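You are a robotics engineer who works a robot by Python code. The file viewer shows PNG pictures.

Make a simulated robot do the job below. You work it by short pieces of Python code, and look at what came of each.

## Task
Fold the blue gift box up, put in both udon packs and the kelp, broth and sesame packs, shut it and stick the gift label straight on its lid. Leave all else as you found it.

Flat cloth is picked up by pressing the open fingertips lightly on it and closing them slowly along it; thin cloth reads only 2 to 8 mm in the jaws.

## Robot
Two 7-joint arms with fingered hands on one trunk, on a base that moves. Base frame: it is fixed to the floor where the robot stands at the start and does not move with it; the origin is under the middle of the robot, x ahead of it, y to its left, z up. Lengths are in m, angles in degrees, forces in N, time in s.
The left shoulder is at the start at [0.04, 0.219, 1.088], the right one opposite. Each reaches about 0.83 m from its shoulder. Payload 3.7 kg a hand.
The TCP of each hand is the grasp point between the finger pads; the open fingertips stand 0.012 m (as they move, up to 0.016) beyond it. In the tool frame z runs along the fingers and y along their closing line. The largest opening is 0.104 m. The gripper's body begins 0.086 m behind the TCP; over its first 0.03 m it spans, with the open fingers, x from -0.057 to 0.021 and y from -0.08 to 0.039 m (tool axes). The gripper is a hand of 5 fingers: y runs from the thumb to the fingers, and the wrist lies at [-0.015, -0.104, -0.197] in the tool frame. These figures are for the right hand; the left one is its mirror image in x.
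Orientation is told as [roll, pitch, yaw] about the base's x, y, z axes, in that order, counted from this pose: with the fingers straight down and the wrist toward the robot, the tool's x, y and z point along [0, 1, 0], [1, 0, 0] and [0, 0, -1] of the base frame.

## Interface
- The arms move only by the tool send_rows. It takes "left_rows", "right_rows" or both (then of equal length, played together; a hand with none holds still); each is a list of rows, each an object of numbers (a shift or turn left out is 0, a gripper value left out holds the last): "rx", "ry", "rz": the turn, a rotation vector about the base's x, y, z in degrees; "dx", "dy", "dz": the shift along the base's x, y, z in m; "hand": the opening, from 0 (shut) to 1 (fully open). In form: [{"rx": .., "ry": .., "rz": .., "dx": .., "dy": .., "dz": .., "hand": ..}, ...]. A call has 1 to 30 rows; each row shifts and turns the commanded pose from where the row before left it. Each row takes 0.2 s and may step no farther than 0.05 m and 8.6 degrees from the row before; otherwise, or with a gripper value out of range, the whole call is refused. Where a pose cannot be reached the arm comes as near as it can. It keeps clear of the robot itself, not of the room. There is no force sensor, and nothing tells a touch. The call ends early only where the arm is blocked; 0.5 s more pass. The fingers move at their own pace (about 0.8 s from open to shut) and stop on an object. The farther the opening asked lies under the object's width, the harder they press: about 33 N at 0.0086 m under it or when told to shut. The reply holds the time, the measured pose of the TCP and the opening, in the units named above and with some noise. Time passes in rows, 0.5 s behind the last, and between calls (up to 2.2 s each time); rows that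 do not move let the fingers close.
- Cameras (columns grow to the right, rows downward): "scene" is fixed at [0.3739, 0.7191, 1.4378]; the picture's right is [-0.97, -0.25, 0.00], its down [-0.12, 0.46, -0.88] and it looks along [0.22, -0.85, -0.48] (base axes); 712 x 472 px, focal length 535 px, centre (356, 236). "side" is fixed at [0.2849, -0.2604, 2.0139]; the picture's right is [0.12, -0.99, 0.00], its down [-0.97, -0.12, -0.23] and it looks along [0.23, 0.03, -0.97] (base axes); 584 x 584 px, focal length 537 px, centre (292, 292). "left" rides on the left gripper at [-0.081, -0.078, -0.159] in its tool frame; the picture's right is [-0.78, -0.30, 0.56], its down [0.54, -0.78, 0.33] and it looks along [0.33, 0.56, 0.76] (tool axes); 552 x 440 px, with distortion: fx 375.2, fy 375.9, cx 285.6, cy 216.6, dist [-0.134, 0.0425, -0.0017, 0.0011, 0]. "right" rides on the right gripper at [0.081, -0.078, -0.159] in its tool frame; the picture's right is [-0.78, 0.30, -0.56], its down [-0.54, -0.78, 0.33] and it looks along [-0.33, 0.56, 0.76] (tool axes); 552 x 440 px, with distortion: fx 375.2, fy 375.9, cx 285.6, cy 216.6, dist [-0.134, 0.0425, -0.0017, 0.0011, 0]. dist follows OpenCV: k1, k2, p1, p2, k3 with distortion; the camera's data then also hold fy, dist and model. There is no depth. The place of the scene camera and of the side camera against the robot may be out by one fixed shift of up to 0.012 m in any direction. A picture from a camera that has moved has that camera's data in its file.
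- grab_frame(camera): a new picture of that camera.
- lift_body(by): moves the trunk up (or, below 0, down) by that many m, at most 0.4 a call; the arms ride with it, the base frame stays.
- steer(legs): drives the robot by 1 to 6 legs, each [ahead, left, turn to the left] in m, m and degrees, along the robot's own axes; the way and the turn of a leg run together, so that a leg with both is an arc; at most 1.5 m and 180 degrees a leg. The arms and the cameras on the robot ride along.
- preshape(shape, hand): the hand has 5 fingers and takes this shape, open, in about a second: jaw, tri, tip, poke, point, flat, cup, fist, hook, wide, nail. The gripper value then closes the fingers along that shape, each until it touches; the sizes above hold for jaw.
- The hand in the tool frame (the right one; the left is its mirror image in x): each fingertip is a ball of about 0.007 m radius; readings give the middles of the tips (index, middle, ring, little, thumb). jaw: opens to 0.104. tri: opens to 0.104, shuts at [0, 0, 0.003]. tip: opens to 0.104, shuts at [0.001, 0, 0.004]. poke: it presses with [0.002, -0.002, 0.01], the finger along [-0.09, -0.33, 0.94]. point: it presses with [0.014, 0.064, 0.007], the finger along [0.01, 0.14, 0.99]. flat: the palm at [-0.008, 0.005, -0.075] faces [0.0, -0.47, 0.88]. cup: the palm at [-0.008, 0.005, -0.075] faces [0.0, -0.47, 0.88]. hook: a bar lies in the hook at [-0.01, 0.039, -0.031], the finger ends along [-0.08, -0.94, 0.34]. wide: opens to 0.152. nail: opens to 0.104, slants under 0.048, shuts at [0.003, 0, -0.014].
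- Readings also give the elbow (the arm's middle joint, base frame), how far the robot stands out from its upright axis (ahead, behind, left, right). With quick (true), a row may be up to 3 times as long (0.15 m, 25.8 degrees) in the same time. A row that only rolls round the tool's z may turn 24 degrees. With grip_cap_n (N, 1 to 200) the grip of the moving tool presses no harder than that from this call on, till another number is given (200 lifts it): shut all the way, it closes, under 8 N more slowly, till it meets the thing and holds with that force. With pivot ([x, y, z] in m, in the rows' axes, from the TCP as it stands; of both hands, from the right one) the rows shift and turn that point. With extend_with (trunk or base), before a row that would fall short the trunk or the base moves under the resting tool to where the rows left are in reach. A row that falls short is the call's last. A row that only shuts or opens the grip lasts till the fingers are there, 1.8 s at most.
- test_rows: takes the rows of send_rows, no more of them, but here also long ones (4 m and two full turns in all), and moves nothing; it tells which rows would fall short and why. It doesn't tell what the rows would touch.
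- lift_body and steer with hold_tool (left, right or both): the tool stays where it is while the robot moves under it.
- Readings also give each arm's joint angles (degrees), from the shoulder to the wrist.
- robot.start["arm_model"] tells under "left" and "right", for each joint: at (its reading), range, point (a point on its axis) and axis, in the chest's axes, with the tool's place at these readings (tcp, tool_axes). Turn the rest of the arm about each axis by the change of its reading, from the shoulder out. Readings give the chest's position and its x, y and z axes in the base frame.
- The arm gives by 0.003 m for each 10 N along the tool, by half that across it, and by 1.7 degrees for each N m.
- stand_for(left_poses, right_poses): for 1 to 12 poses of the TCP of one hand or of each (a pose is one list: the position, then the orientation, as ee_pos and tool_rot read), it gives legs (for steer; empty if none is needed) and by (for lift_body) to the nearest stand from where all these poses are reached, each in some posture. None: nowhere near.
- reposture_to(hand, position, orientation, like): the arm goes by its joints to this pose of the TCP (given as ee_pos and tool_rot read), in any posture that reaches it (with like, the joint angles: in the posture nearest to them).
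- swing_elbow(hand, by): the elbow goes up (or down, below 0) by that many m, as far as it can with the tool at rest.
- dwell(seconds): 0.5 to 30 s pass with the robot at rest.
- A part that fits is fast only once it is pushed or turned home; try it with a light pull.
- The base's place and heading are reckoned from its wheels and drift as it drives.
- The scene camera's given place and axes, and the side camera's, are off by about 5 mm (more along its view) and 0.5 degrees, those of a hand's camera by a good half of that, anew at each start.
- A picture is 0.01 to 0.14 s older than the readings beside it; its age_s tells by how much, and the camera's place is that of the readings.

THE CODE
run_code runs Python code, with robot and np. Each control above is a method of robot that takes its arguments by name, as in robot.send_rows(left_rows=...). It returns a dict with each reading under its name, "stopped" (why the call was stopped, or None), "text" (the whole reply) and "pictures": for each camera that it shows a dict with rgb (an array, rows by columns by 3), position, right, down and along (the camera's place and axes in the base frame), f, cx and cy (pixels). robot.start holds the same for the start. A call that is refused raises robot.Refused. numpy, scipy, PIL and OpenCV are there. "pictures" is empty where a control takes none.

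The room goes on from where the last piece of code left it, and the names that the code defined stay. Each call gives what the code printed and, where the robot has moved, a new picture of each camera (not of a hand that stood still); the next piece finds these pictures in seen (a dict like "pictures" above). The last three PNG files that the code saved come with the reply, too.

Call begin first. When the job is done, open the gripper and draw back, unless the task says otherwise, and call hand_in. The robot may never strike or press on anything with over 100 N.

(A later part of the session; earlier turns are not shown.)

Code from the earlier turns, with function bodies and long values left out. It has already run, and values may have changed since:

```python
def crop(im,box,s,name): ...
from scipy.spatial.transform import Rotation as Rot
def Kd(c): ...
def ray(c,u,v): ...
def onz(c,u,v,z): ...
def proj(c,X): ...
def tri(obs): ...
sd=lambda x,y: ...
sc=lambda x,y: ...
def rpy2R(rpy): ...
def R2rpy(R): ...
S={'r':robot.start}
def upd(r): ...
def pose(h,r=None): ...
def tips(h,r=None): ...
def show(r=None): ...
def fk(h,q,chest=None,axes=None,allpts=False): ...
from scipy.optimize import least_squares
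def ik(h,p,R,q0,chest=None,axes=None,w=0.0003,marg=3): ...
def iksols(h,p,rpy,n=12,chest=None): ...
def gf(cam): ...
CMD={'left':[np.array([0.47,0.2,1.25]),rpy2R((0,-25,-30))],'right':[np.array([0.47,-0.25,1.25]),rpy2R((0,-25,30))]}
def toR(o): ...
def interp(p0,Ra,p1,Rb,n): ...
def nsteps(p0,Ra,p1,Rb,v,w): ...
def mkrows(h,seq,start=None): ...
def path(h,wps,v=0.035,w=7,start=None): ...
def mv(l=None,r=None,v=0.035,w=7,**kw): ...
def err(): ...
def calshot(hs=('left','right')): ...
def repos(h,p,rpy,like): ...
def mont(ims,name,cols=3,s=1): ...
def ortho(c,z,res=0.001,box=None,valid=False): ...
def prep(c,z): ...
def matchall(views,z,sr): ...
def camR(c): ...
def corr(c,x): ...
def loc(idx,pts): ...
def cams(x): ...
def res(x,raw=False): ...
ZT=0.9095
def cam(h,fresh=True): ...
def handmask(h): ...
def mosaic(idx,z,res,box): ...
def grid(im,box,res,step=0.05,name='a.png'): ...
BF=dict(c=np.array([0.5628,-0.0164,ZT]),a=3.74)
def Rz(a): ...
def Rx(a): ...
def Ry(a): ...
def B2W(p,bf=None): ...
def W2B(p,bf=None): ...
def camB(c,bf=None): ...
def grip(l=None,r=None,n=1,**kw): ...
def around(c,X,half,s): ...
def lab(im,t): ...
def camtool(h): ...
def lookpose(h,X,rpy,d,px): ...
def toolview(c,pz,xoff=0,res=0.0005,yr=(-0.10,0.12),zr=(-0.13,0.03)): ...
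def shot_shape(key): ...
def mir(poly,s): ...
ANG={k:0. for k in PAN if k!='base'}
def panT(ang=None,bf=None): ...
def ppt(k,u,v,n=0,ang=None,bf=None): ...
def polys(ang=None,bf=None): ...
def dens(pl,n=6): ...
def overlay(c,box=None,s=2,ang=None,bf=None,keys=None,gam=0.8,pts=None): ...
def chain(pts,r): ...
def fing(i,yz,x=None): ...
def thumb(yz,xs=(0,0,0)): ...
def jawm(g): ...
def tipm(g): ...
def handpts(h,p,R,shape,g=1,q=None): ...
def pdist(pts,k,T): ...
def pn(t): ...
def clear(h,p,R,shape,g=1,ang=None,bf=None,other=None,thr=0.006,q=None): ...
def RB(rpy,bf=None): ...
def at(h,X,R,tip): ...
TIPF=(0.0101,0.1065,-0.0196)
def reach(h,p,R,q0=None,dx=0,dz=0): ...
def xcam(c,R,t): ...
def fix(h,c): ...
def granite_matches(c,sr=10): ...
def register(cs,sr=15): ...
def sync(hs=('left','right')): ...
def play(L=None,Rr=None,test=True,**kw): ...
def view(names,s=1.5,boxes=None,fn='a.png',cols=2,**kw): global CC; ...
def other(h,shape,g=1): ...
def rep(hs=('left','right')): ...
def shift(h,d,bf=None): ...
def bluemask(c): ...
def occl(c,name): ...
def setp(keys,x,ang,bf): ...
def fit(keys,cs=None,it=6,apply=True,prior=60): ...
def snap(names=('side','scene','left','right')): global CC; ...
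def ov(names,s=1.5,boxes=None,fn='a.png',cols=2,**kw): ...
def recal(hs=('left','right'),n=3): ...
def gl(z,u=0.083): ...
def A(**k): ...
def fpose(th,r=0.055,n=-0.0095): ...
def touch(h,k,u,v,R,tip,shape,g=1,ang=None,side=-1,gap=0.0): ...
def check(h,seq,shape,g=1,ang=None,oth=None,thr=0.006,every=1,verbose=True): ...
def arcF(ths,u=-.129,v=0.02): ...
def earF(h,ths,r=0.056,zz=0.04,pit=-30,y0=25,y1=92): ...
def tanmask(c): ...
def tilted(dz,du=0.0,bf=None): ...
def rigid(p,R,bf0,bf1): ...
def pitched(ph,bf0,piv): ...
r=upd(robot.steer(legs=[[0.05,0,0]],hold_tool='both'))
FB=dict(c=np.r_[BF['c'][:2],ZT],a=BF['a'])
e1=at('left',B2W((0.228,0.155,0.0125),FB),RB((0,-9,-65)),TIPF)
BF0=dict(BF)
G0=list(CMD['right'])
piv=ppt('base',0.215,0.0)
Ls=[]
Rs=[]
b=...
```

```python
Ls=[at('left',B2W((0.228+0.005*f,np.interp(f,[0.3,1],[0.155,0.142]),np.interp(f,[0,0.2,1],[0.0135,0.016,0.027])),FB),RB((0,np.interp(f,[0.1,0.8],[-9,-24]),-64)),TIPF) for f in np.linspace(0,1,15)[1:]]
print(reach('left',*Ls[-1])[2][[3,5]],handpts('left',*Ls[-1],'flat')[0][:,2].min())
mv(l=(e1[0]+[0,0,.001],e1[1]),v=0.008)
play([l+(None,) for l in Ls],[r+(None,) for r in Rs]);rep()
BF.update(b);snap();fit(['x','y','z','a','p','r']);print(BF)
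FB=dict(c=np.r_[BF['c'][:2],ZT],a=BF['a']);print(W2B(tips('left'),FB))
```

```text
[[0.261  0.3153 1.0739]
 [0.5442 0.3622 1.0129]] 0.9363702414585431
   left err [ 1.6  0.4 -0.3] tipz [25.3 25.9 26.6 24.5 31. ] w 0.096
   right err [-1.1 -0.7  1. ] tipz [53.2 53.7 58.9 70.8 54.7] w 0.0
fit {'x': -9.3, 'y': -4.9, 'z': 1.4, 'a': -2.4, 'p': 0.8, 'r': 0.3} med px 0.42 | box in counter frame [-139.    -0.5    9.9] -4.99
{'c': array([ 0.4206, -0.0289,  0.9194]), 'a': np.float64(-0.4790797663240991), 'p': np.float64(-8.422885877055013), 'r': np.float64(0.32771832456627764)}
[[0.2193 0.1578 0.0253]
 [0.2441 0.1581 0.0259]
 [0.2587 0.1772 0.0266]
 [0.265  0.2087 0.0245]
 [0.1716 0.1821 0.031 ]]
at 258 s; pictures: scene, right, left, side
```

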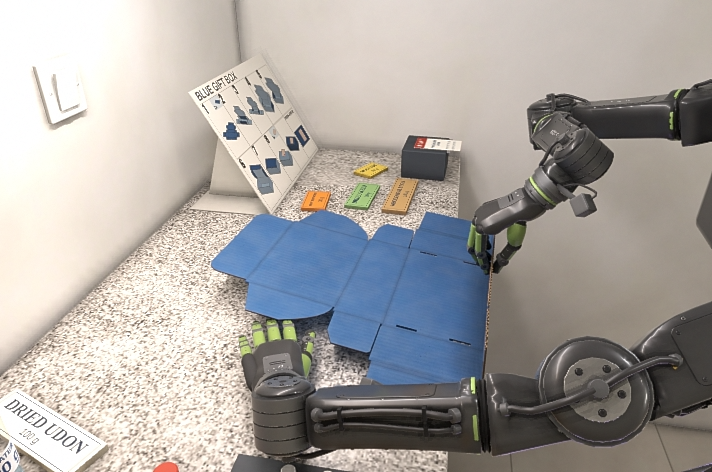

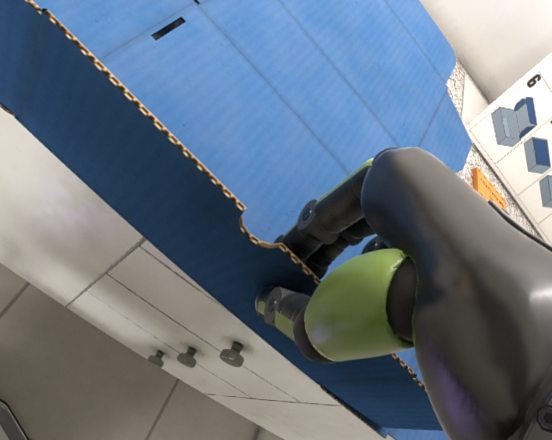

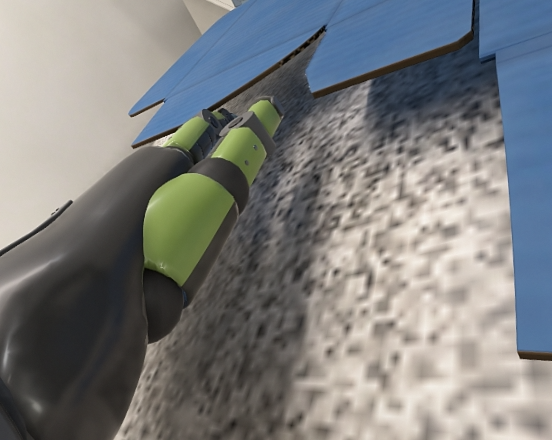

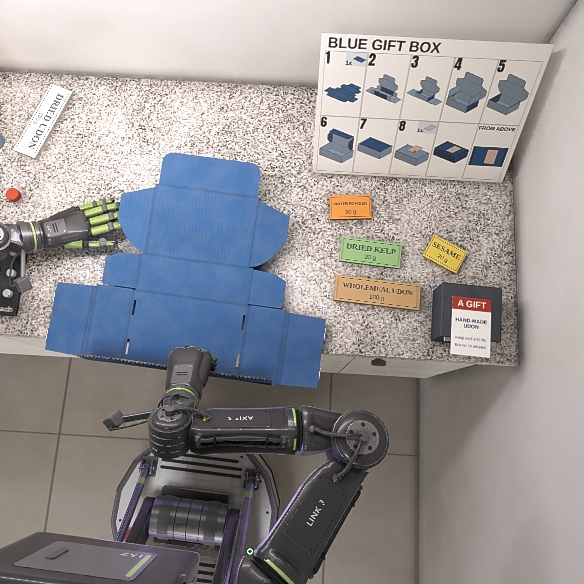

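```python
mv(r=shift('right',(0.012,0.0,-0.006)),v=0.004)
grip(r=0.3,n=3)
BF['c']=BF['c']+[0.011,0,-0.005];snap();fit(['x','y','z','a','p','r']);print(BF)
FB=dict(c=np.r_[BF['c'][:2],ZT],a=BF['a']);print(W2B(tips('left'),FB))
mv(r=shift('right',(0.0,0.0,0.06)),v=0.015)
snap();fit(['x','y','z','a','p','r','F']);print(BF)
FB=dict(c=np.r_[BF['c'][:2],ZT],a=BF['a']);print(W2B(tips('left'),FB))
```

```text
fit {'x': 0.7, 'y': 1.0, 'z': 1.3, 'a': 0.2, 'p': 0.1, 'r': 0.9} med px 0.5 | box in counter frame [-127.2   -0.4    6.2] -4.81
{'c': array([ 0.4323, -0.0279,  0.9157]), 'a': np.float64(-0.30180370925038286), 'p': np.float64(-8.316677543031851), 'r': np.float64(1.247872297952246)}
[[0.2071 0.1549 0.0273]
 [0.2328 0.1561 0.0259]
 [0.2475 0.1751 0.0266]
 [0.254  0.2066 0.0245]
 [0.1605 0.1804 0.031 ]]
fit {'x': -0.5, 'y': -0.4, 'z': -0.4, 'a': -0.1, 'p': -0.1, 'r': -0.0, 'F': 122.5} med px 0.51 | box in counter frame [-127.7   -0.8    5.8] -4.87
{'c': array([ 0.4319, -0.0283,  0.9153]), 'a': np.float64(-0.3529157642118102), 'p': np.float64(-8.392028639158756), 'r': np.float64(1.2443778187767147)}
[[0.2081 0.1543 0.0282]
 [0.2333 0.1565 0.0259]
 [0.2479 0.1755 0.0266]
 [0.2544 0.207  0.0245]
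 [0.1609 0.1807 0.031 ]]
at 262 s; pictures: scene, right, left, side
```

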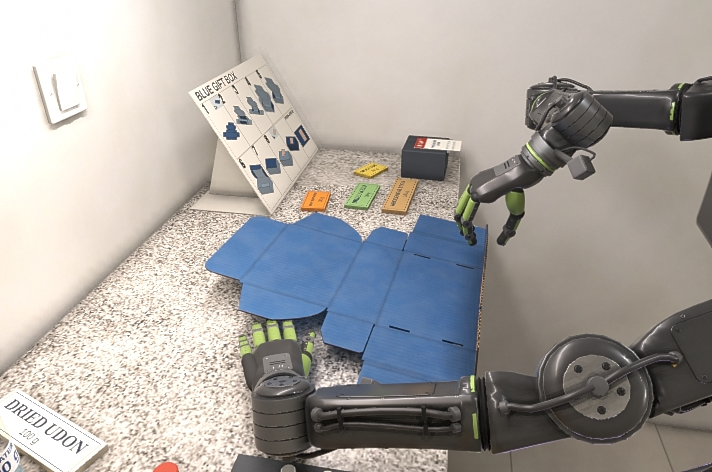

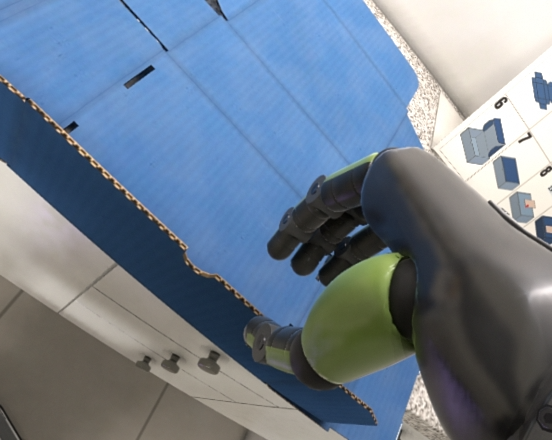

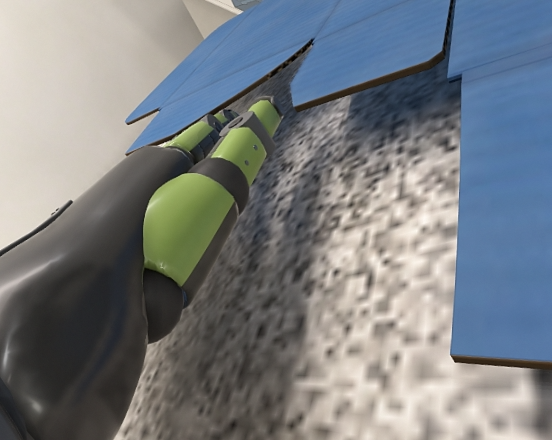

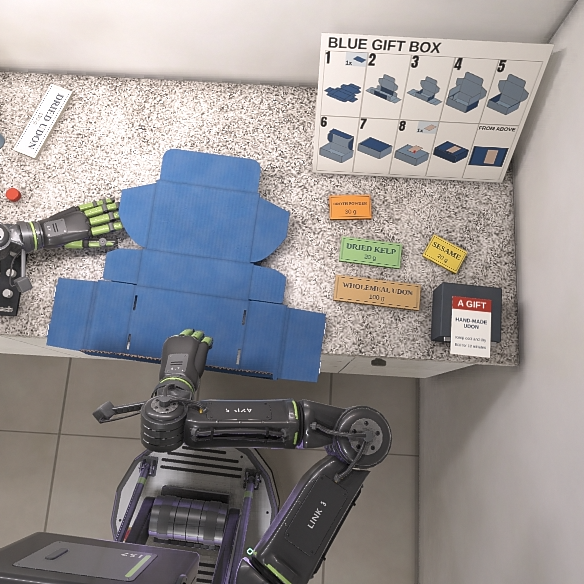

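```python
ANG['F']=104
hold=(B2W((0.028,0.025,0.008),FB),RB((0,0,80)))
seq=path('right',[(CMD['right'][0]+[0.02,0,0.03],None,0.85),(hold[0]+[0,0,0.11],hold[1]),(hold[0]+[0,0,0.03],hold[1])],v=0.025)
check('right',seq,'jaw',0.85,thr=0.012)
play(Rr=seq);mv(r=hold,v=0.005);rep()
BF.update(c=FB['c'].copy(),p=0,r=0);ANG['B']=13
snap();fit(['x','y','a','B','L','Dl']);print(W2B(tips('left')))
def RBr(roll,pit,yaw): return RB((roll,pit,yaw))
for fr in(0,0.5):
  ths=list(range(15,81,5));wp=[touch('left','Dl',0.238,0.150,RBr(fr*(t-15),-24,np.interp(t,[15,70],[-64,-85])),TIPF,'flat',ang=A(B=t)) for t in ths]
  check('left',wp,'flat',ang=[A(B=t) for t in ths],thr=0.012)
  for t,w in list(zip(ths,wp))[::3]: print(t,clear('left',*w,'flat',ang=A(B=t),thr=0.012),W2B(w[0]+w[1]@TIPF).round(3))
```

```text
right n 17 ik err 0.0 q end [ 69.  25. -70.  84.  87. -65. -28.] {'base': (9.7, 'm2', 16)}
   left err [ 0.9  1.3 -1.1] tipz [24.3 25.5 25.7 25.5 30.1] w 0.0959
   right err [-0.5 -0.2  5.1] tipz [ 9.2 11.  14.1 29.6  9.7] w 0.0878
fit {'x': 0.1, 'y': -1.5, 'a': -0.4, 'B': 10.3, 'L': -0.0, 'Dl': 8.2} med px 0.47 | box in counter frame [-127.7   -2.3    0. ] -5.25
[[0.2046 0.1612 0.0243]
 [0.2324 0.1596 0.0255]
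 [0.2459 0.18   0.0257]
 [0.2531 0.2116 0.0255]
 [0.1589 0.1844 0.0301]]
left n 14 ik err 0.0109 q end [ 71.  32. -51.  41. 118. -87. -83.] {'Dl': (0.0, 'i1', 3)}
15 {'Dl': (0.1, 'i1')} [0.236 0.152 0.029]
30 {'Dl': (0.0, 'i1')} [0.226 0.153 0.065]
45 {'Dl': (0.2, 'i1')} [0.207 0.154 0.099]
60 {'Dl': (0.0, 'i1')} [0.178 0.154 0.129]
75 {'Dl': (-0.0, 'i2')} [0.141 0.154 0.151]
left n 14 ik err 0.0062 q end [ 52.  47. -44.  78. 112. -50. -87.] {'Dl': (0.0, 'i1', 3)}
15 {'Dl': (0.1, 'i1')} [0.236 0.152 0.029]
30 {'Dl': (0.0, 'i1')} [0.226 0.153 0.066]
45 {'Dl': (0.0, 'i1')} [0.207 0.154 0.099]
60 {'Dl': (0.0, 'i1')} [0.179 0.154 0.128]
75 {'Dl': (0.0, 'i1')} [0.144 0.154 0.15 ]
at 268 s; pictures: scene, right, left, side
```

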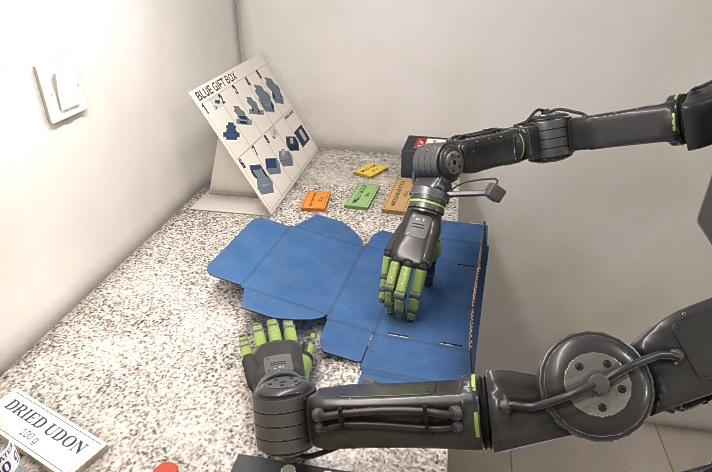

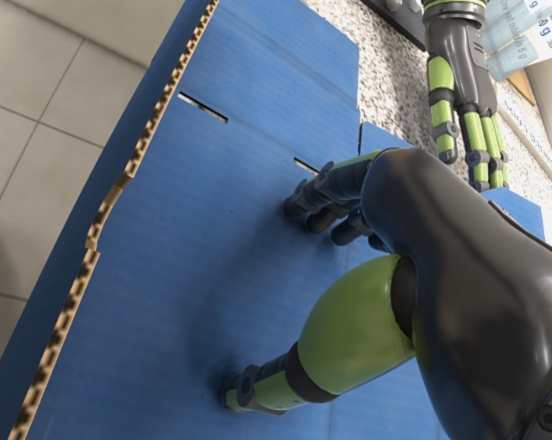

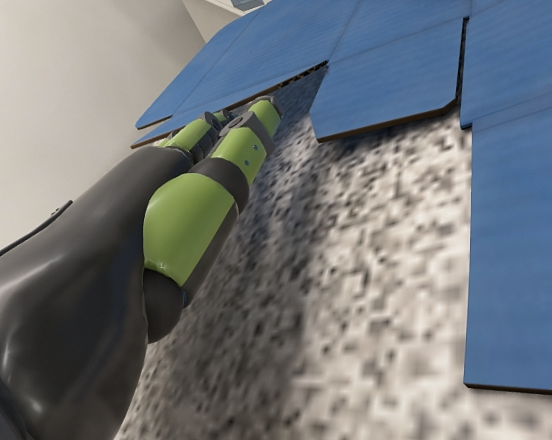

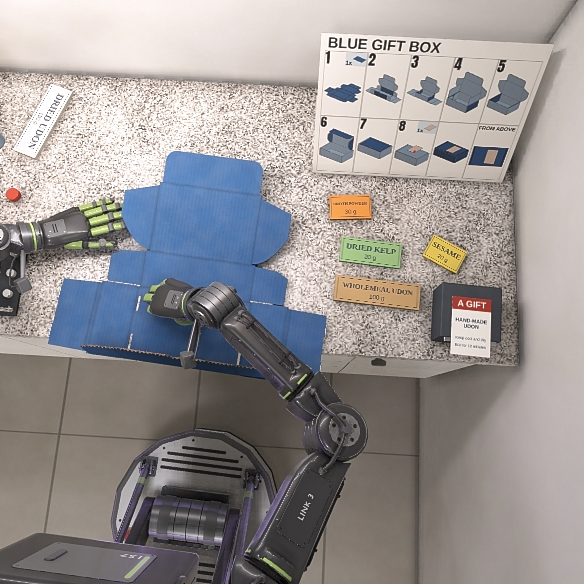

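```python
mv(r=shift('right',(0,0,-0.002)))
ANG.update(L=0,Dl=3)
ths=list(range(15,76,4));wp=[touch('left','Dl',0.235,np.interp(t,[15,45],[0.155,0.138]),RBr(0.4*(t-15),-24,np.interp(t,[15,40,75],[-64,-66,-82])),TIPF,'flat',ang=A(B=t)) for t in ths]
check('left',wp,'flat',ang=[A(B=t) for t in ths],thr=0.012)
print(clear('right',*CMD['right'],'jaw',.85,ang=A(B=75),thr=0.015))
play(L=path('left',wp[:8],v=0.008));rep()
ANG['B']=40;snap();fit(['B','L','Dl']);fit(['x','y','a','B','L','Dl'])
```

```text
left n 16 ik err 0.0078 q end [ 57.  40. -45.  67. 110. -57. -84.] {'Dl': (0.0, 'm1', 1)}
{'base': (-7.7, 'm2'), 'B': (-4.3, 'l2'), 'L': (10.0, 'l0'), 'table': (-5.5, 'm2')}
TEST: left hand would fall short: row 2 (row 2: joint 4 at its end (1 is at the shoulder); short by 0.005 m and 1.0 degrees; another posture of the arm reaches the last pose; with extend_with the robot looks for a place from which the rows are in reach)
left fingertips at the last pose, as now bent (base frame): [[0.63, 0.11, 0.986], [0.655, 0.11, 0.99], [0.67, 0.129, 0.994], [0.677, 0.161, 0.996], [0.584, 0.137, 0.985]]
Traceback (most recent call last):
  File "code57", line 7, in <module>
    play(L=path('left',wp[:8],v=0.008));rep()
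    ~~~~^^^^^^^^^^^^^^^^^^^^^^^^^^^^^^^
  File "code18", line 51, in play
    if 'every row is in reach' not in tx: print('TEST:',tx);raise RuntimeError('out of reach')
                                                            ^^^^^^^^^^^^^^^^^^^^^^^^^^^^^^^^^^
RuntimeError: out of reach
at 269 s; pictures: scene, side
```

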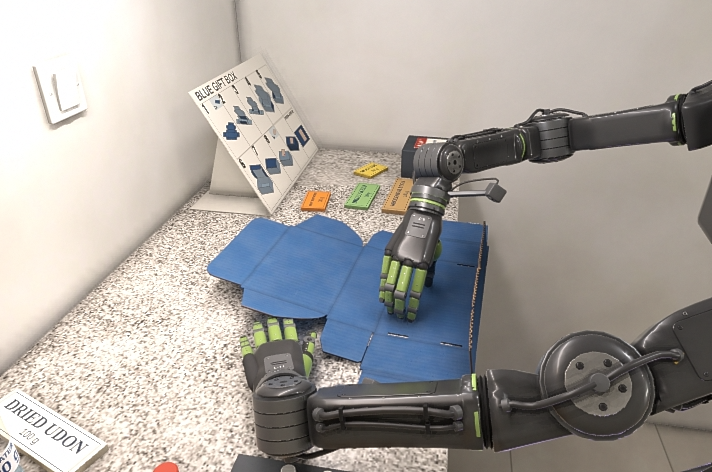

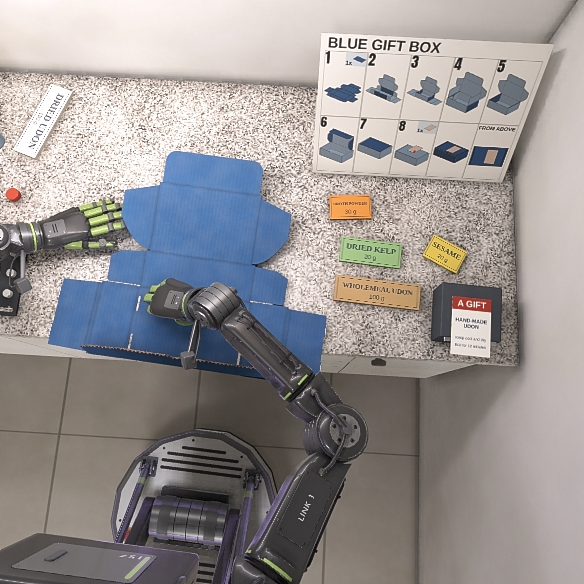

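```python
ths=list(range(15,68,4));wp=[touch('left','Dl',0.232,np.interp(t,[15,45],[0.158,0.138]),RBr(0.4*(t-15),-24,np.interp(t,[15,25,40,67],[-60,-59,-63,-78])),TIPF,'flat',ang=A(B=t)) for t in ths]
check('left',wp,'flat',ang=[A(B=t) for t in ths],thr=0.012)
play(L=path('left',wp[:8],v=0.008));rep()
ANG['B']=40;snap();fit(['B','L','Dl']);fit(['x','y','a','B','L','Dl'])
```

```text
left n 14 ik err 0.0 q end [ 56.  36. -41.  63. 105. -58. -81.] {'Dl': (0.0, 'm1', 0), 'eBl': (11.4, 'th2', 2)}
   left err [1.1 1.9 1.2] tipz [81.1 78.8 83.2 85.1 73.9] w 0.0959
   right err [-0.6 -0.7  7.4] tipz [ 9.8 10.2 14.7 30.2  9.1] w 0.087
fit {'B': 15.8, 'L': 3.7, 'Dl': 62.8} med px 0.51 | box in counter frame [-127.7   -2.3    0. ] -5.25
fit {'x': 0.1, 'y': -0.4, 'a': -0.1, 'B': 15.5, 'L': 4.1, 'Dl': 62.8} med px 0.5 | box in counter frame [-127.7   -2.7    0. ] -5.31
at 272 s; pictures: scene, left, side
```

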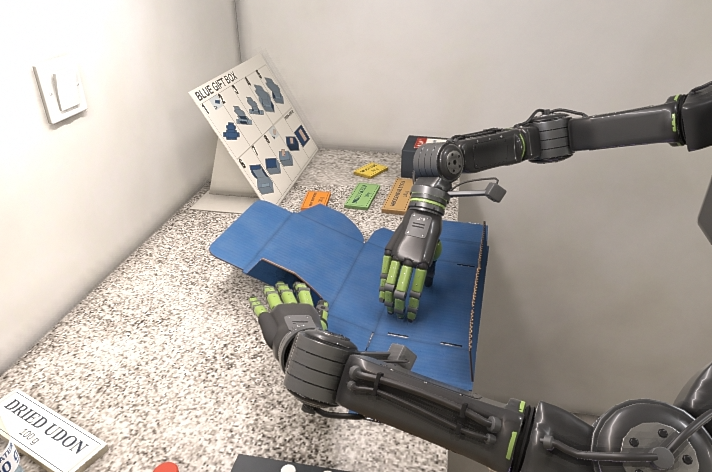

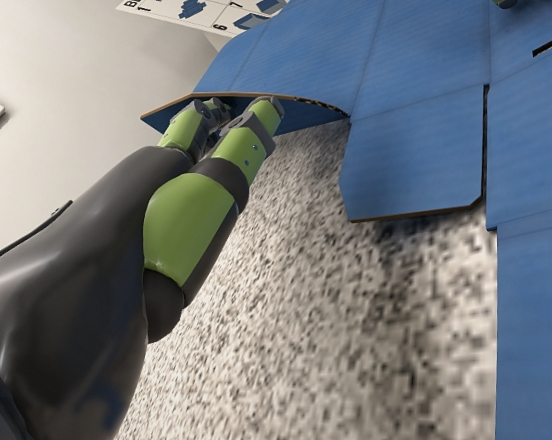

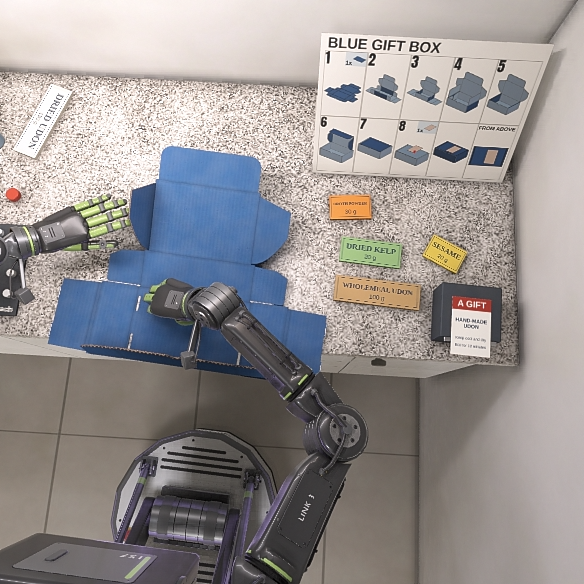

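```python
play(L=path('left',[wp[4],wp[1]],v=0.012))
mv(l=[shift('left',(-0.015,0.035,-0.01)),shift('left',(-0.03,0.06,0.03))],v=0.012)
ANG.update(B=1,L=0,Dl=30);snap();fit(['x','y','a','B','L','Dl'])
upd(robot.preshape(shape='point',hand='left'));rep()
```

```text
fit {'x': -0.5, 'y': 0.2, 'a': 0.2, 'B': 1.2, 'L': -1.2, 'Dl': 39.0} med px 0.34 | box in counter frame [-128.2   -2.5    0. ] -5.14
   left err [2.7 1.4 1.1] tipz [29.8 49.9 52.6 55.1 40.7] w 0.0
   right err [-0.6  0.8  8.2] tipz [ 9.8 10.3 15.1 30.7 10.1] w 0.0887
at 277 s; pictures: scene, left, side
```

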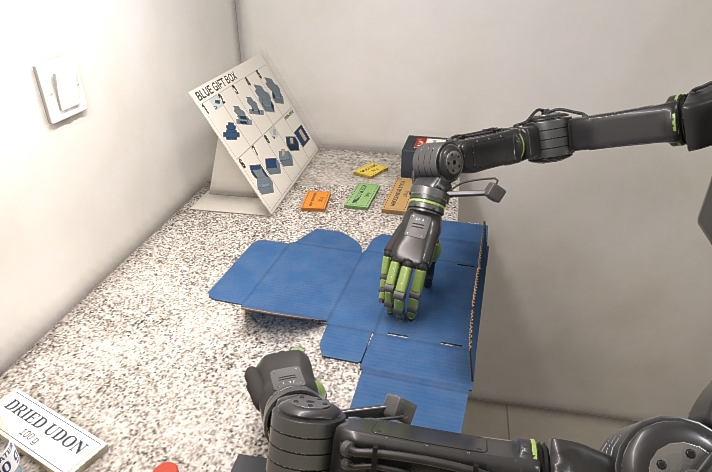

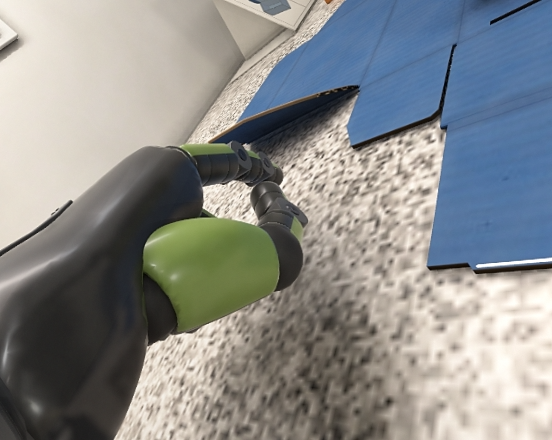

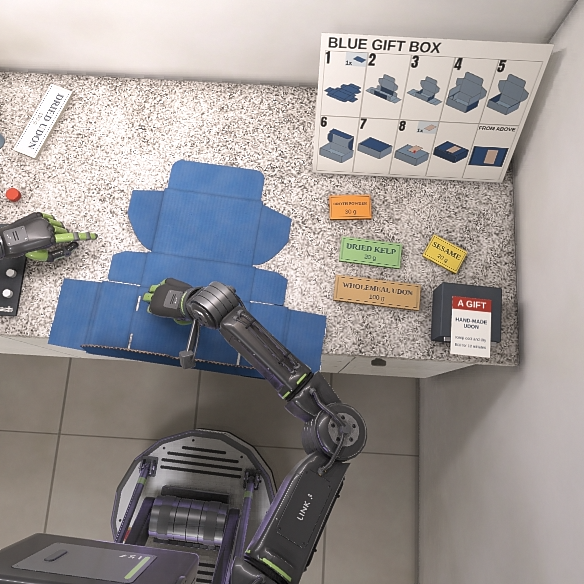

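```python
ANG.update(B=0,L=0,Dl=39)
mv(l=shift('left',(-0.01,0.01,0.015)));upd(robot.preshape(shape='flat',hand='left'))
def optpose(h,shape,g,k,uv,tip,x0,ang,avoid,side=-1,wts=(1,1,1),marg=0.004,q0=None,oth=None,tabm=0.002,wuv=1.0,lim=None):
    "optimise orientation (roll,pitch,yaw in box frame) and tip place so that the hand touches panel k at uv and clears the rest"
    T=panT(ang);Rk,tk=T[k];nrm=Rk[:,2]*side
    def mk(x):
        R=RB(x[:3]);X=Rk@[uv[0]+x[3]/1000,uv[1]+x[4]/1000,0]+tk+nrm*x[5]/1000
        return at(h,X,R,tip)
    def f(x):
        p,R=mk(x);pts,rs,tag=handpts(h,p,R,shape,g);o=list((x[:3]-x0)*0.08*np.array(wts))+[x[3]*.25*wuv,x[4]*.25*wuv]
        o.append((pdist(pts,k,T)-rs).min()*2000);o.append((x[5]-9)*0.3)
        for a in avoid: o.append(min(0,(pdist(pts,a,T)-rs).min()-marg)*1000)
        o.append(min(0,(pts[:,2]-rs-ZT).min()-tabm)*1500)
        w=p+R@([0.015*(1 if h=='left' else -1),-0.104,-0.197]);sh=np.array(S['r']['chest position'])+[0.039,0.219*(1 if h=='left' else -1),0]
        o.append(max(0,np.linalg.norm(w-sh)-0.615)*1000)
        return np.array(o)
    s=least_squares(f,np.r_[x0,0,0,12.],diff_step=None,jac=lambda x:np.stack([(f(x+e*.3)-f(x-e*.3))/.6 for e in np.eye(6)],1),max_nfev=25)
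    return mk(s.x),s.x
x=np.array([0,-15,-66.]);wp=[];ths=[9,12,16,20,25,30,35,40,45,50,55,60,65,70]
for t in ths:
    an=A(B=t);x0=np.array([0.3*(t-9),np.interp(t,[9,25],[-16,-26]),np.interp(t,[9,25,70],[-66,-68,-85])])
    w,xx=optpose('left','flat',1,'L',(0.212,0.092),TIPF,x0,an,['B','eBl','Dl','Sl','Il']);wp.append(w)
    print(t,xx.round(0),clear('left',*w,'flat',ang=an),reach('left',*w)[0][3].round())
```

```text
9 [ -1. -17. -69.   0.   4.   6.] {'L': (-7.9, 'm2'), 'Dl': (-9.2, 'm1')} 22.0
12 [  4.  -8. -76.  -0.  14.  16.] {'L': (0.5, 'i2'), 'eBl': (3.6, 'th2'), 'Dl': (0.5, 'i2'), 'table': (5.9, 'm2')} 8.0
16 [  2. -12. -74.   1.  11.  19.] {'L': (0.5, 'i2'), 'eBl': (3.5, 'th2'), 'Dl': (0.5, 'i2')} 8.0
20 [  8.  -1. -37.   0.  -4.   5.] {'L': (-7.0, 'm2'), 'Dl': (-8.0, 'l2')} 85.0
25 [  5. -26. -68.  -0.  -0.  12.] {'L': (-7.9, 'i2'), 'Dl': (-9.1, 'i1')} 46.0
30 [  7. -26. -69.  -0.  -1.  14.] {'L': (-7.8, 'i2'), 'Dl': (-9.3, 'i1')} 50.0
35 [ 15. -24. -85.   3.   6.  19.] {'L': (0.6, 'i2'), 'eBl': (3.7, 'th2'), 'Dl': (0.6, 'i2')} 8.0
40 [ 38.  -4. -62.   0.  -2.  -8.] {'L': (-0.3, 'm2'), 'Dl': (3.8, 'l2')} 98.0
45 [ 10. -26. -76.  -0.   0.  12.] {'L': (-6.5, 'm1'), 'Dl': (-9.0, 'i1')} 54.0
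50 [ 12. -26. -78.  -0.  -0.  13.] {'L': (-5.8, 'm1'), 'Dl': (-9.0, 'i1')} 56.0
55 [ 13. -26. -79.  -0.  -0.  13.] {'L': (-5.1, 'm1'), 'Dl': (-9.0, 'i1')} 59.0
60 [  8. -32. -88.   0.   7.  10.] {'L': (-1.1, 'i2'), 'Dl': (-7.4, 'i2')} 26.0
65 [  42.  -13. -114.   -0.   12.   11.] {'L': (0.7, 'm2'), 'Dl': (0.7, 'm2')} 31.0
70 [ 18. -26. -85.  -0.  -0.  14.] {'L': (-3.1, 'm1'), 'Dl': (-8.9, 'i1')} 66.0
at 279 s; pictures: scene, right, left, side
```

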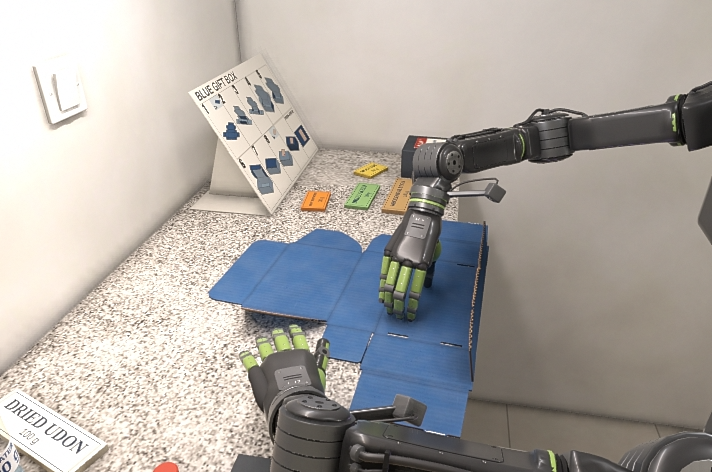

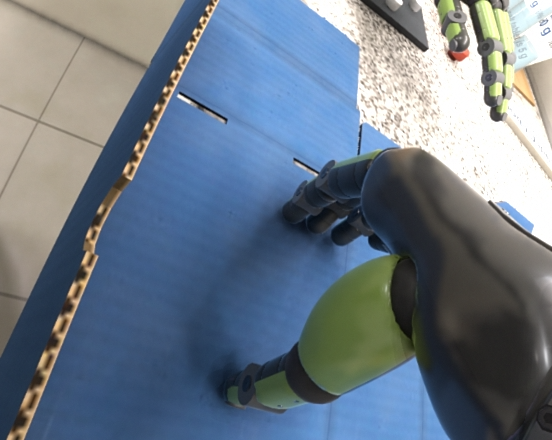

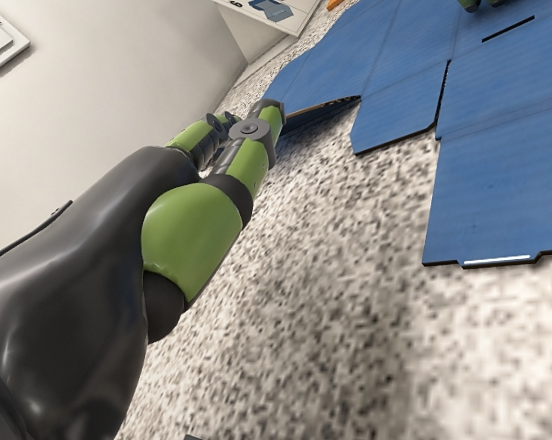

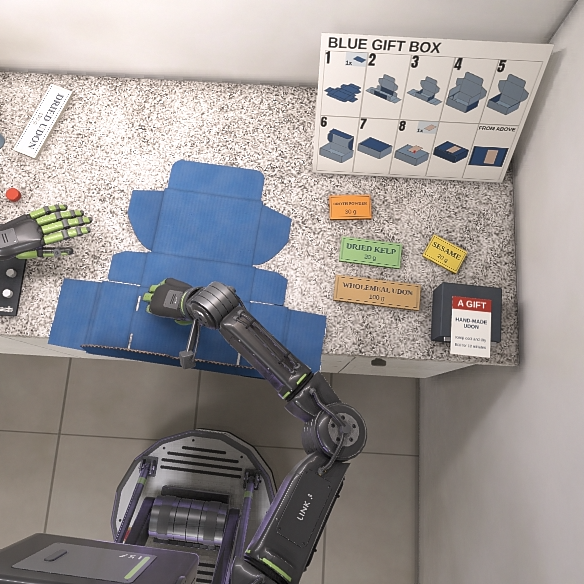

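```python
print(S['r']['left_fingertips'])
def resolve(h,p,R,shape,g,key,keys,ang,start=100,step=-0.5,stop=0):
    pts,rs,tag=handpts(h,p,R,shape,g);m=tag>2
    for t in np.arange(start,stop,step):
        an=dict(ang);an[key]=t;T=panT(an)
        if min((pdist(pts[m],k,T)-rs[m]).min() for k in keys)<=0: return t
    return stop
def hingerot(X,deg,u0=0.0768): 
    l=W2B(X)-[u0,0,0];return B2W(Ry(-deg)@l+[u0,0,0])
plan=[]
for v in(0.15,0.135,0.125,0.115,0.105,0.097): plan.append(at('left',B2W((0.218,v,0.0095)),RB((0,-15,-70)),TIPF))
for d in range(4,57,4):
    plan.append(at('left',hingerot(B2W((0.218,np.interp(d,[0,20],[0.097,0.094]),0.0095)),d),RB((0.35*d,np.interp(d,[0,24],[-15,-22]),np.interp(d,[0,12,56],[-70,-72,-88]))),TIPF))
for w in plan:
    t=resolve('left',*w,'flat',1,'B',['L','Dl'],ANG,start=90,step=-1)
    print(t,clear('left',*w,'flat',ang=A(B=t),thr=0.005),reach('left',*w)[0][3].round())
```

```text
[[-0.012, 0.0946, -0.0222], [0.0112, 0.0988, -0.0131], [0.0319, 0.0891, -0.0159], [0.0569, 0.0675, -0.0281], [-0.0414, 0.0562, -0.0477]]
0 {'table': (2.0, 'm2')} 8.0
0 {'Dl': (1.2, 'm2'), 'table': (2.0, 'm2')} 8.0
2 {'Dl': (-1.2, 'm2'), 'table': (2.0, 'm2')} 8.0
6 {'L': (0.1, 'm2'), 'eBl': (4.6, 'th2'), 'Dl': (-0.9, 'i2'), 'table': (2.0, 'm2')} 8.0
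9 {'L': (-1.4, 'i2'), 'eBl': (0.7, 'th2'), 'Dl': (-1.4, 'i2'), 'table': (2.0, 'm2')} 8.0
12 {'L': (0.1, 'i1'), 'eBl': (-3.1, 'th2'), 'Dl': (-0.0, 'i1'), 'table': (2.0, 'm2')} 8.0
16 {'L': (-0.8, 'i1'), 'eBl': (-0.7, 'th2'), 'Dl': (-0.9, 'i1')} 15.0
21 {'L': (-0.2, 'i1'), 'eBl': (0.6, 'th2'), 'Dl': (-0.2, 'i1')} 24.0
25 {'L': (-1.1, 'i1'), 'eBl': (3.0, 'th2'), 'Dl': (-1.1, 'i1')} 30.0
30 {'L': (-0.1, 'i1'), 'eBl': (4.4, 'th2'), 'Dl': (-1.2, 'th2')} 32.0
34 {'L': (-0.6, 'i1'), 'Dl': (-2.5, 'th2')} 34.0
38 {'L': (-0.6, 'i1'), 'Dl': (-3.3, 'th2')} 36.0
42 {'L': (-0.9, 'i2'), 'Dl': (-4.6, 'th2')} 39.0
46 {'L': (-1.5, 'i2'), 'Dl': (-5.6, 'th2')} 42.0
51 {'L': (-0.1, 'i2'), 'Dl': (-6.0, 'th2')} 45.0
55 {'L': (-0.5, 'i2'), 'Dl': (-6.8, 'th2')} 48.0
59 {'L': (-0.8, 'i2'), 'Dl': (-7.2, 'th2')} 51.0
63 {'L': (-1.3, 'i2'), 'Dl': (-7.5, 'th2')} 54.0
67 {'L': (-1.7, 'i2'), 'Dl': (-7.7, 'th2')} 57.0
71 {'L': (-2.1, 'i2'), 'Dl': (-7.8, 'th2')} 60.0
at 279 s; pictures: none, as the robot has not moved
```

```python
def mkplan(u,y0,y1,fr,p0,p1,v1=0.098):
    plan=[]
    for v in(0.15,0.135,0.125,0.115,0.105,v1): plan.append(at('left',B2W((u,v,0.0095)),RB((0,p0,y0)),TIPF))
    for d in range(4,53,4):
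        plan.append(at('left',hingerot(B2W((u,v1,0.0095)),d),RB((fr*d,np.interp(d,[0,24],[p0,p1]),np.interp(d,[0,12,56],[y0,y0,y1]))),TIPF))
    return plan
for args in((0.212,-66,-72,0,-12,-16),(0.205,-68,-75,0.1,-12,-18),(0.208,-66,-70,0.15,-10,-14,0.103)):
    print(args)
    for w in mkplan(*args)[3::3]:
        t=resolve('left',*w,'flat',1,'B',['L','Dl'],ANG,start=90,step=-1);pts,rs,tag=handpts('left',*w,'flat');T=panT(A(B=t));m=tag<=2
        print('  ',t,{k:float(((pdist(pts[m],k,T)-rs[m]).min()*1000).round()) for k in('eBl','Dl','B')},clear('left',*w,'flat',ang=A(B=t),thr=0.001),reach('left',*w)[0][3].round())
```

```text
(0.212, -66, -72, 0, -12, -16)
   8 {'eBl': 5.0, 'Dl': 16.0, 'B': 21.0} {'L': (0.5, 'i2'), 'Dl': (-0.0, 'i2')} 36.0
   18 {'eBl': 2.0, 'Dl': 4.0, 'B': 5.0} {'L': (-1.4, 'i1'), 'Dl': (-1.4, 'i1')} 40.0
   32 {'eBl': 10.0, 'Dl': -0.0, 'B': 12.0} {'L': (-1.2, 'i1'), 'Dl': (-1.3, 'i1')} 46.0
   45 {'eBl': 21.0, 'Dl': -2.0, 'B': 22.0} {'L': (-1.3, 'i2'), 'Dl': (-2.1, 'th2')} 52.0
   58 {'eBl': 34.0, 'Dl': -3.0, 'B': 33.0} {'L': (-1.2, 'i2'), 'Dl': (-3.1, 'th2')} 58.0
   70 {'eBl': 47.0, 'Dl': -8.0, 'B': 46.0} {'L': (-2.1, 'i2'), 'Dl': (-7.8, 'th1')} 65.0
(0.205, -68, -75, 0.1, -12, -18)
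   8 {'eBl': 6.0, 'Dl': 22.0, 'B': 23.0} {'L': (0.9, 'i2'), 'Dl': (-0.2, 'i2')} 35.0
   19 {'eBl': 1.0, 'Dl': 10.0, 'B': 6.0} {'L': (-0.4, 'i1'), 'Dl': (-0.4, 'i1')} 40.0
   32 {'eBl': 9.0, 'Dl': 7.0, 'B': 13.0} {'L': (-1.0, 'i1'), 'Dl': (-1.3, 'i1')} 47.0
   45 {'eBl': 16.0, 'Dl': 2.0, 'B': 19.0} {'L': (-1.4, 'i2'), 'Dl': (-1.5, 'i1')} 53.0
   58 {'eBl': 26.0, 'Dl': -1.0, 'B': 27.0} {'L': (-1.6, 'i2'), 'Dl': (-1.6, 'i2')} 60.0
   71 {'eBl': 36.0, 'Dl': -4.0, 'B': 37.0} {'L': (-1.2, 'i2'), 'Dl': (-4.4, 'th2')} 67.0
(0.208, -66, -70, 0.15, -10, -14, 0.103)
   8 {'eBl': 8.0, 'Dl': 19.0, 'B': 21.0} {'L': (-0.0, 'i2'), 'Dl': (-0.8, 'i2')} 39.0
   17 {'eBl': 5.0, 'Dl': 10.0, 'B': 11.0} {'L': (-0.9, 'i2'), 'Dl': (-1.3, 'i1')} 44.0
   31 {'eBl': 12.0, 'Dl': 6.0, 'B': 16.0} {'L': (-0.9, 'i2'), 'Dl': (-1.2, 'i1')} 52.0
   45 {'eBl': 19.0, 'Dl': 2.0, 'B': 22.0} {'L': (-0.3, 'i2'), 'Dl': (-0.4, 'i1')} 60.0
   58 {'eBl': 30.0, 'Dl': 1.0, 'B': 30.0} {'L': (-0.9, 'i2'), 'Dl': (-0.9, 'i2')} 68.0
   71 {'eBl': 40.0, 'Dl': -1.0, 'B': 40.0} {'L': (-0.6, 'i2'), 'Dl': (-1.4, 'th1')} 77.0
at 279 s; pictures: none, as the robot has not moved
```

```python
plan=mkplan(0.205,-68,-75,0.1,-12,-18,0.094)
d=Rz(BF['a']-68)@[1,0,0]
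pre=(plan[0][0]-d*0.045+[0,0,0.004],plan[0][1])
seq=path('left',[(pre[0]+[0,0,0.025],pre[1]),pre,(plan[0][0]+[0,0,0.002],plan[0][1])],v=0.012);check('left',seq,'flat',thr=0.008)
play(L=seq);rep()
play(L=path('left',plan[:6],v=0.005));rep();ANG['B']=12;snap();fit(['B','L','Dl'])
play(L=path('left',plan[6:10],v=0.006));rep();ANG['B']=30;snap();fit(['B','L','Dl']);fit(['x','y','a','B','L','Dl'])
```

```text
left n 10 ik err 0.0 q end [ 65.  23. -51.  30. 102. -69. -80.] {'table': (4.0, 'm2', 9)}
   left err [ 3.1 -0.5  0.3] tipz [14.  11.3 13.5 20.2 27.5] w 0.096
   right err [-0.5  0.9  8. ] tipz [ 9.5 11.4 14.9 30.5 10.4] w 0.0877
   left err [4.1 0.3 1.2] tipz [10.6  7.6 13.  19.5 26.7] w 0.0
   right err [-0.1  1.2  7.9] tipz [10.8 12.  15.1 30.6 10.8] w 0.0866
fit {'B': 15.8, 'L': -2.8, 'Dl': 41.0} med px 0.86 | box in counter frame [-128.2   -2.5    0. ] -5.14
   left err [ 2.4  0.7 -1.2] tipz [44.1 41.1 44.4 50.1 54.1] w 0.0959
   right err [-0.2 -0.4  7.7] tipz [10.1 11.6 14.9 30.4 10.6] w 0.0866
fit {'B': 40.6, 'L': -3.2, 'Dl': 34.2} med px 1.39 | box in counter frame [-128.2   -2.5    0. ] -5.14
fit {'x': -0.3, 'y': -2.0, 'a': -1.7, 'B': 34.3, 'L': 3.7, 'Dl': 37.1} med px 0.52 | box in counter frame [-128.7   -4.5    0. ] -6.87
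at 287 s; pictures: scene, left, side
```

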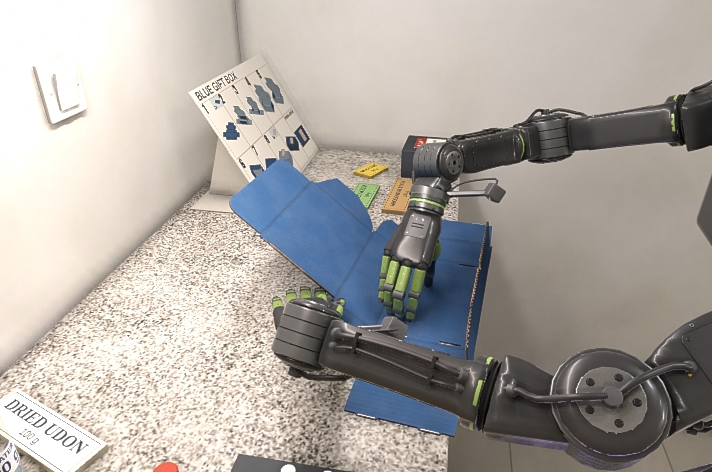

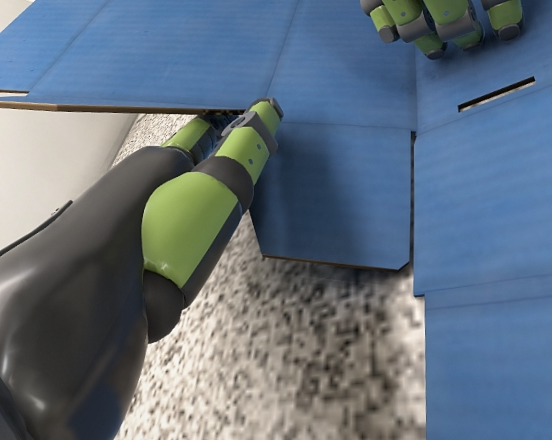

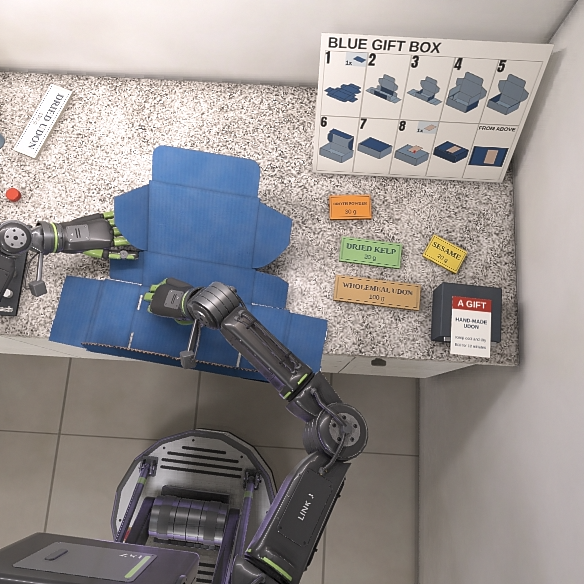

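```python
plan=mkplan(0.205,-68,-75,0.1,-12,-18,0.094)
play(L=path('left',plan[10:],v=0.006));rep();ANG['B']=70;snap();fit(['x','y','a','B','L','Dl'],it=8)
print(clear('right',*pose('right'),'jaw',.85,thr=0.015))
```

```text
left err [ 1.5  0.7 -3.2] tipz [101.7 102.1 106.4 112.4 110. ] w 0.0959
   right err [ 0.3  0.9 10.6] tipz [13.4 14.8 18.4 34.  12.7] w 0.0859
fit {'x': 0.5, 'y': -0.1, 'a': 0.0, 'B': 72.5, 'L': 1.4, 'Dl': 27.0} med px 0.7 | box in counter frame [-128.2   -4.6    0. ] -6.83
{'base': (2.2, 'th2'), 'B': (1.7, 'l2'), 'L': (14.4, 'l0'), 'table': (4.4, 'th2')}
at 291 s; pictures: scene, left, side
```

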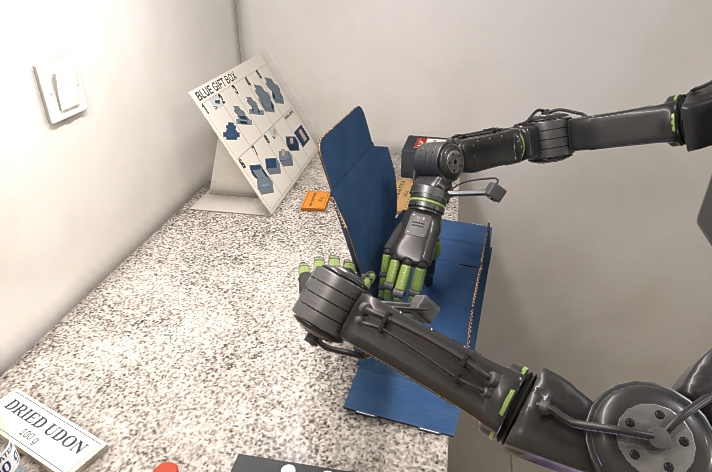

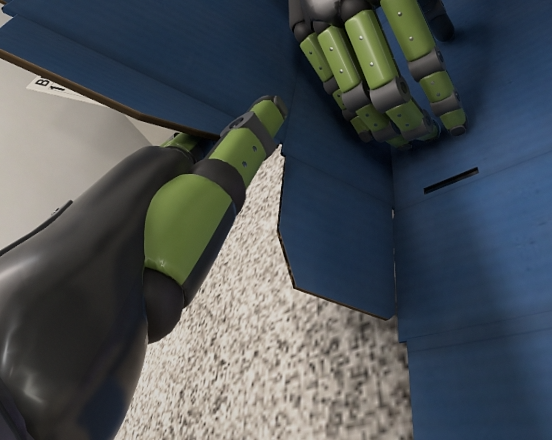

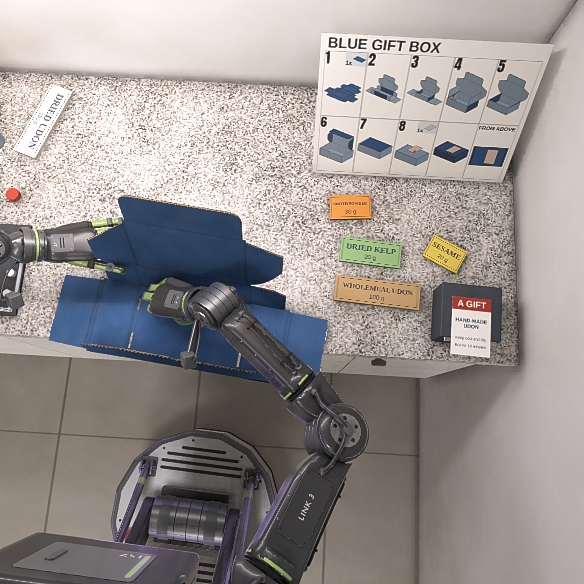

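```python
play(L=path('left',plan[9:-1][::-1],v=0.012));rep();ANG.update(B=42,Dl=38);snap();fit(['x','y','a','B','L','Dl'],it=8)
d=Rz(BF['a']-68)@[1,0,0]
seq=path('left',[(CMD['left'][0]-d*0.10,None),(CMD['left'][0]-d*0.13+[0,0,0.03],None)],v=0.012)
w=check('left',seq,'flat',thr=0.006)
```

```text
left err [ 1.5 -2.3 -1.1] tipz [44.8 43.1 46.3 51.4 54.4] w 0.0
   right err [ 0.6 -1.2  7.8] tipz [10.2 12.3 15.  30.5  9.9] w 0.0866
fit {'x': 0.2, 'y': -0.5, 'a': -0.5, 'B': 39.8, 'L': 0.2, 'Dl': 33.3} med px 0.52 | box in counter frame [-128.1   -5.2    0. ] -7.29
left n 13 ik err 0.0 q end [ 59.  39. -45.  53. 106. -74. -74.] {'eBl': (2.3, 'th2', 0)}
at 293 s; pictures: scene, left, side
```

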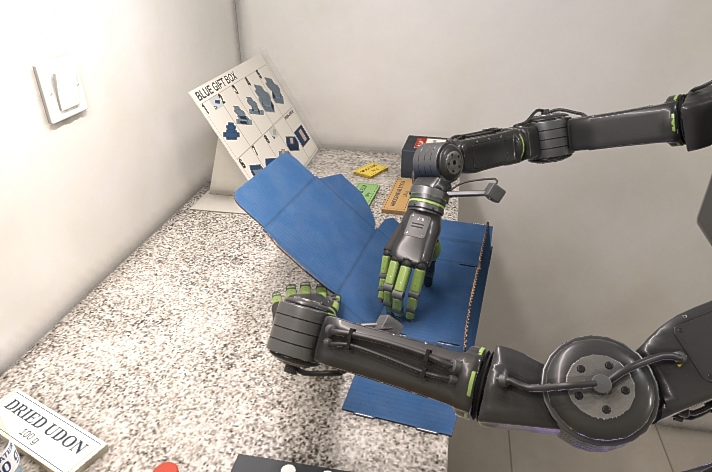

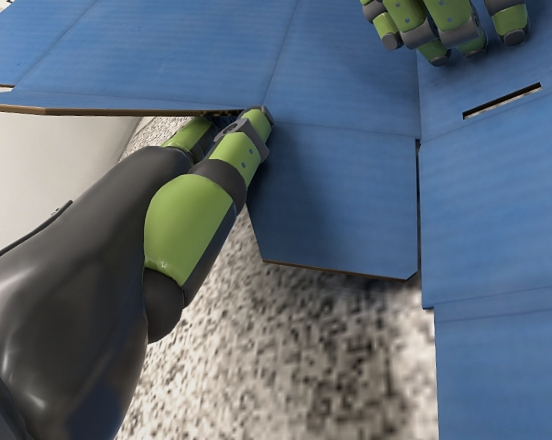

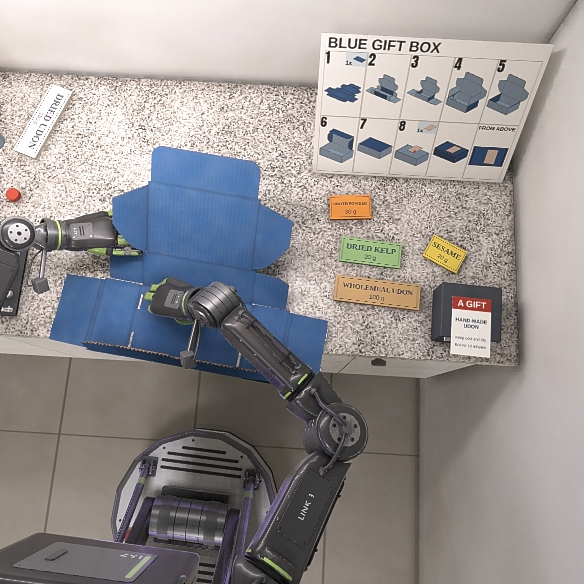

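```python
mv(l=[(CMD['left'][0]+[0,0,0.006],None),(CMD['left'][0]-d*0.085+[0,0,0.012],None),(CMD['left'][0]-d*0.11+[0,0,0.04],None)],v=0.01);rep()
snap();fit(['x','y','a','B','L','Dl','Dr','eBl','eBr']);ov(['side','left'],s=1.2)
```

```text
left err [ 1.9 -0.3  1.8] tipz [87.9 85.1 88.4 93.8 97.5] w 0.0961
   right err [ 0.6 -1.1  7.8] tipz [10.2 12.3 15.  30.5  9.9] w 0.0866
fit {'x': 0.1, 'y': 1.2, 'a': -0.1, 'B': 34.4, 'L': 1.0, 'Dl': 38.3, 'Dr': 2.0, 'eBl': -1.8, 'eBr': 2.8} med px 0.56 | box in counter frame [-127.9   -4.     0. ] -7.36
at 297 s; pictures: scene, left, side, a.png
```

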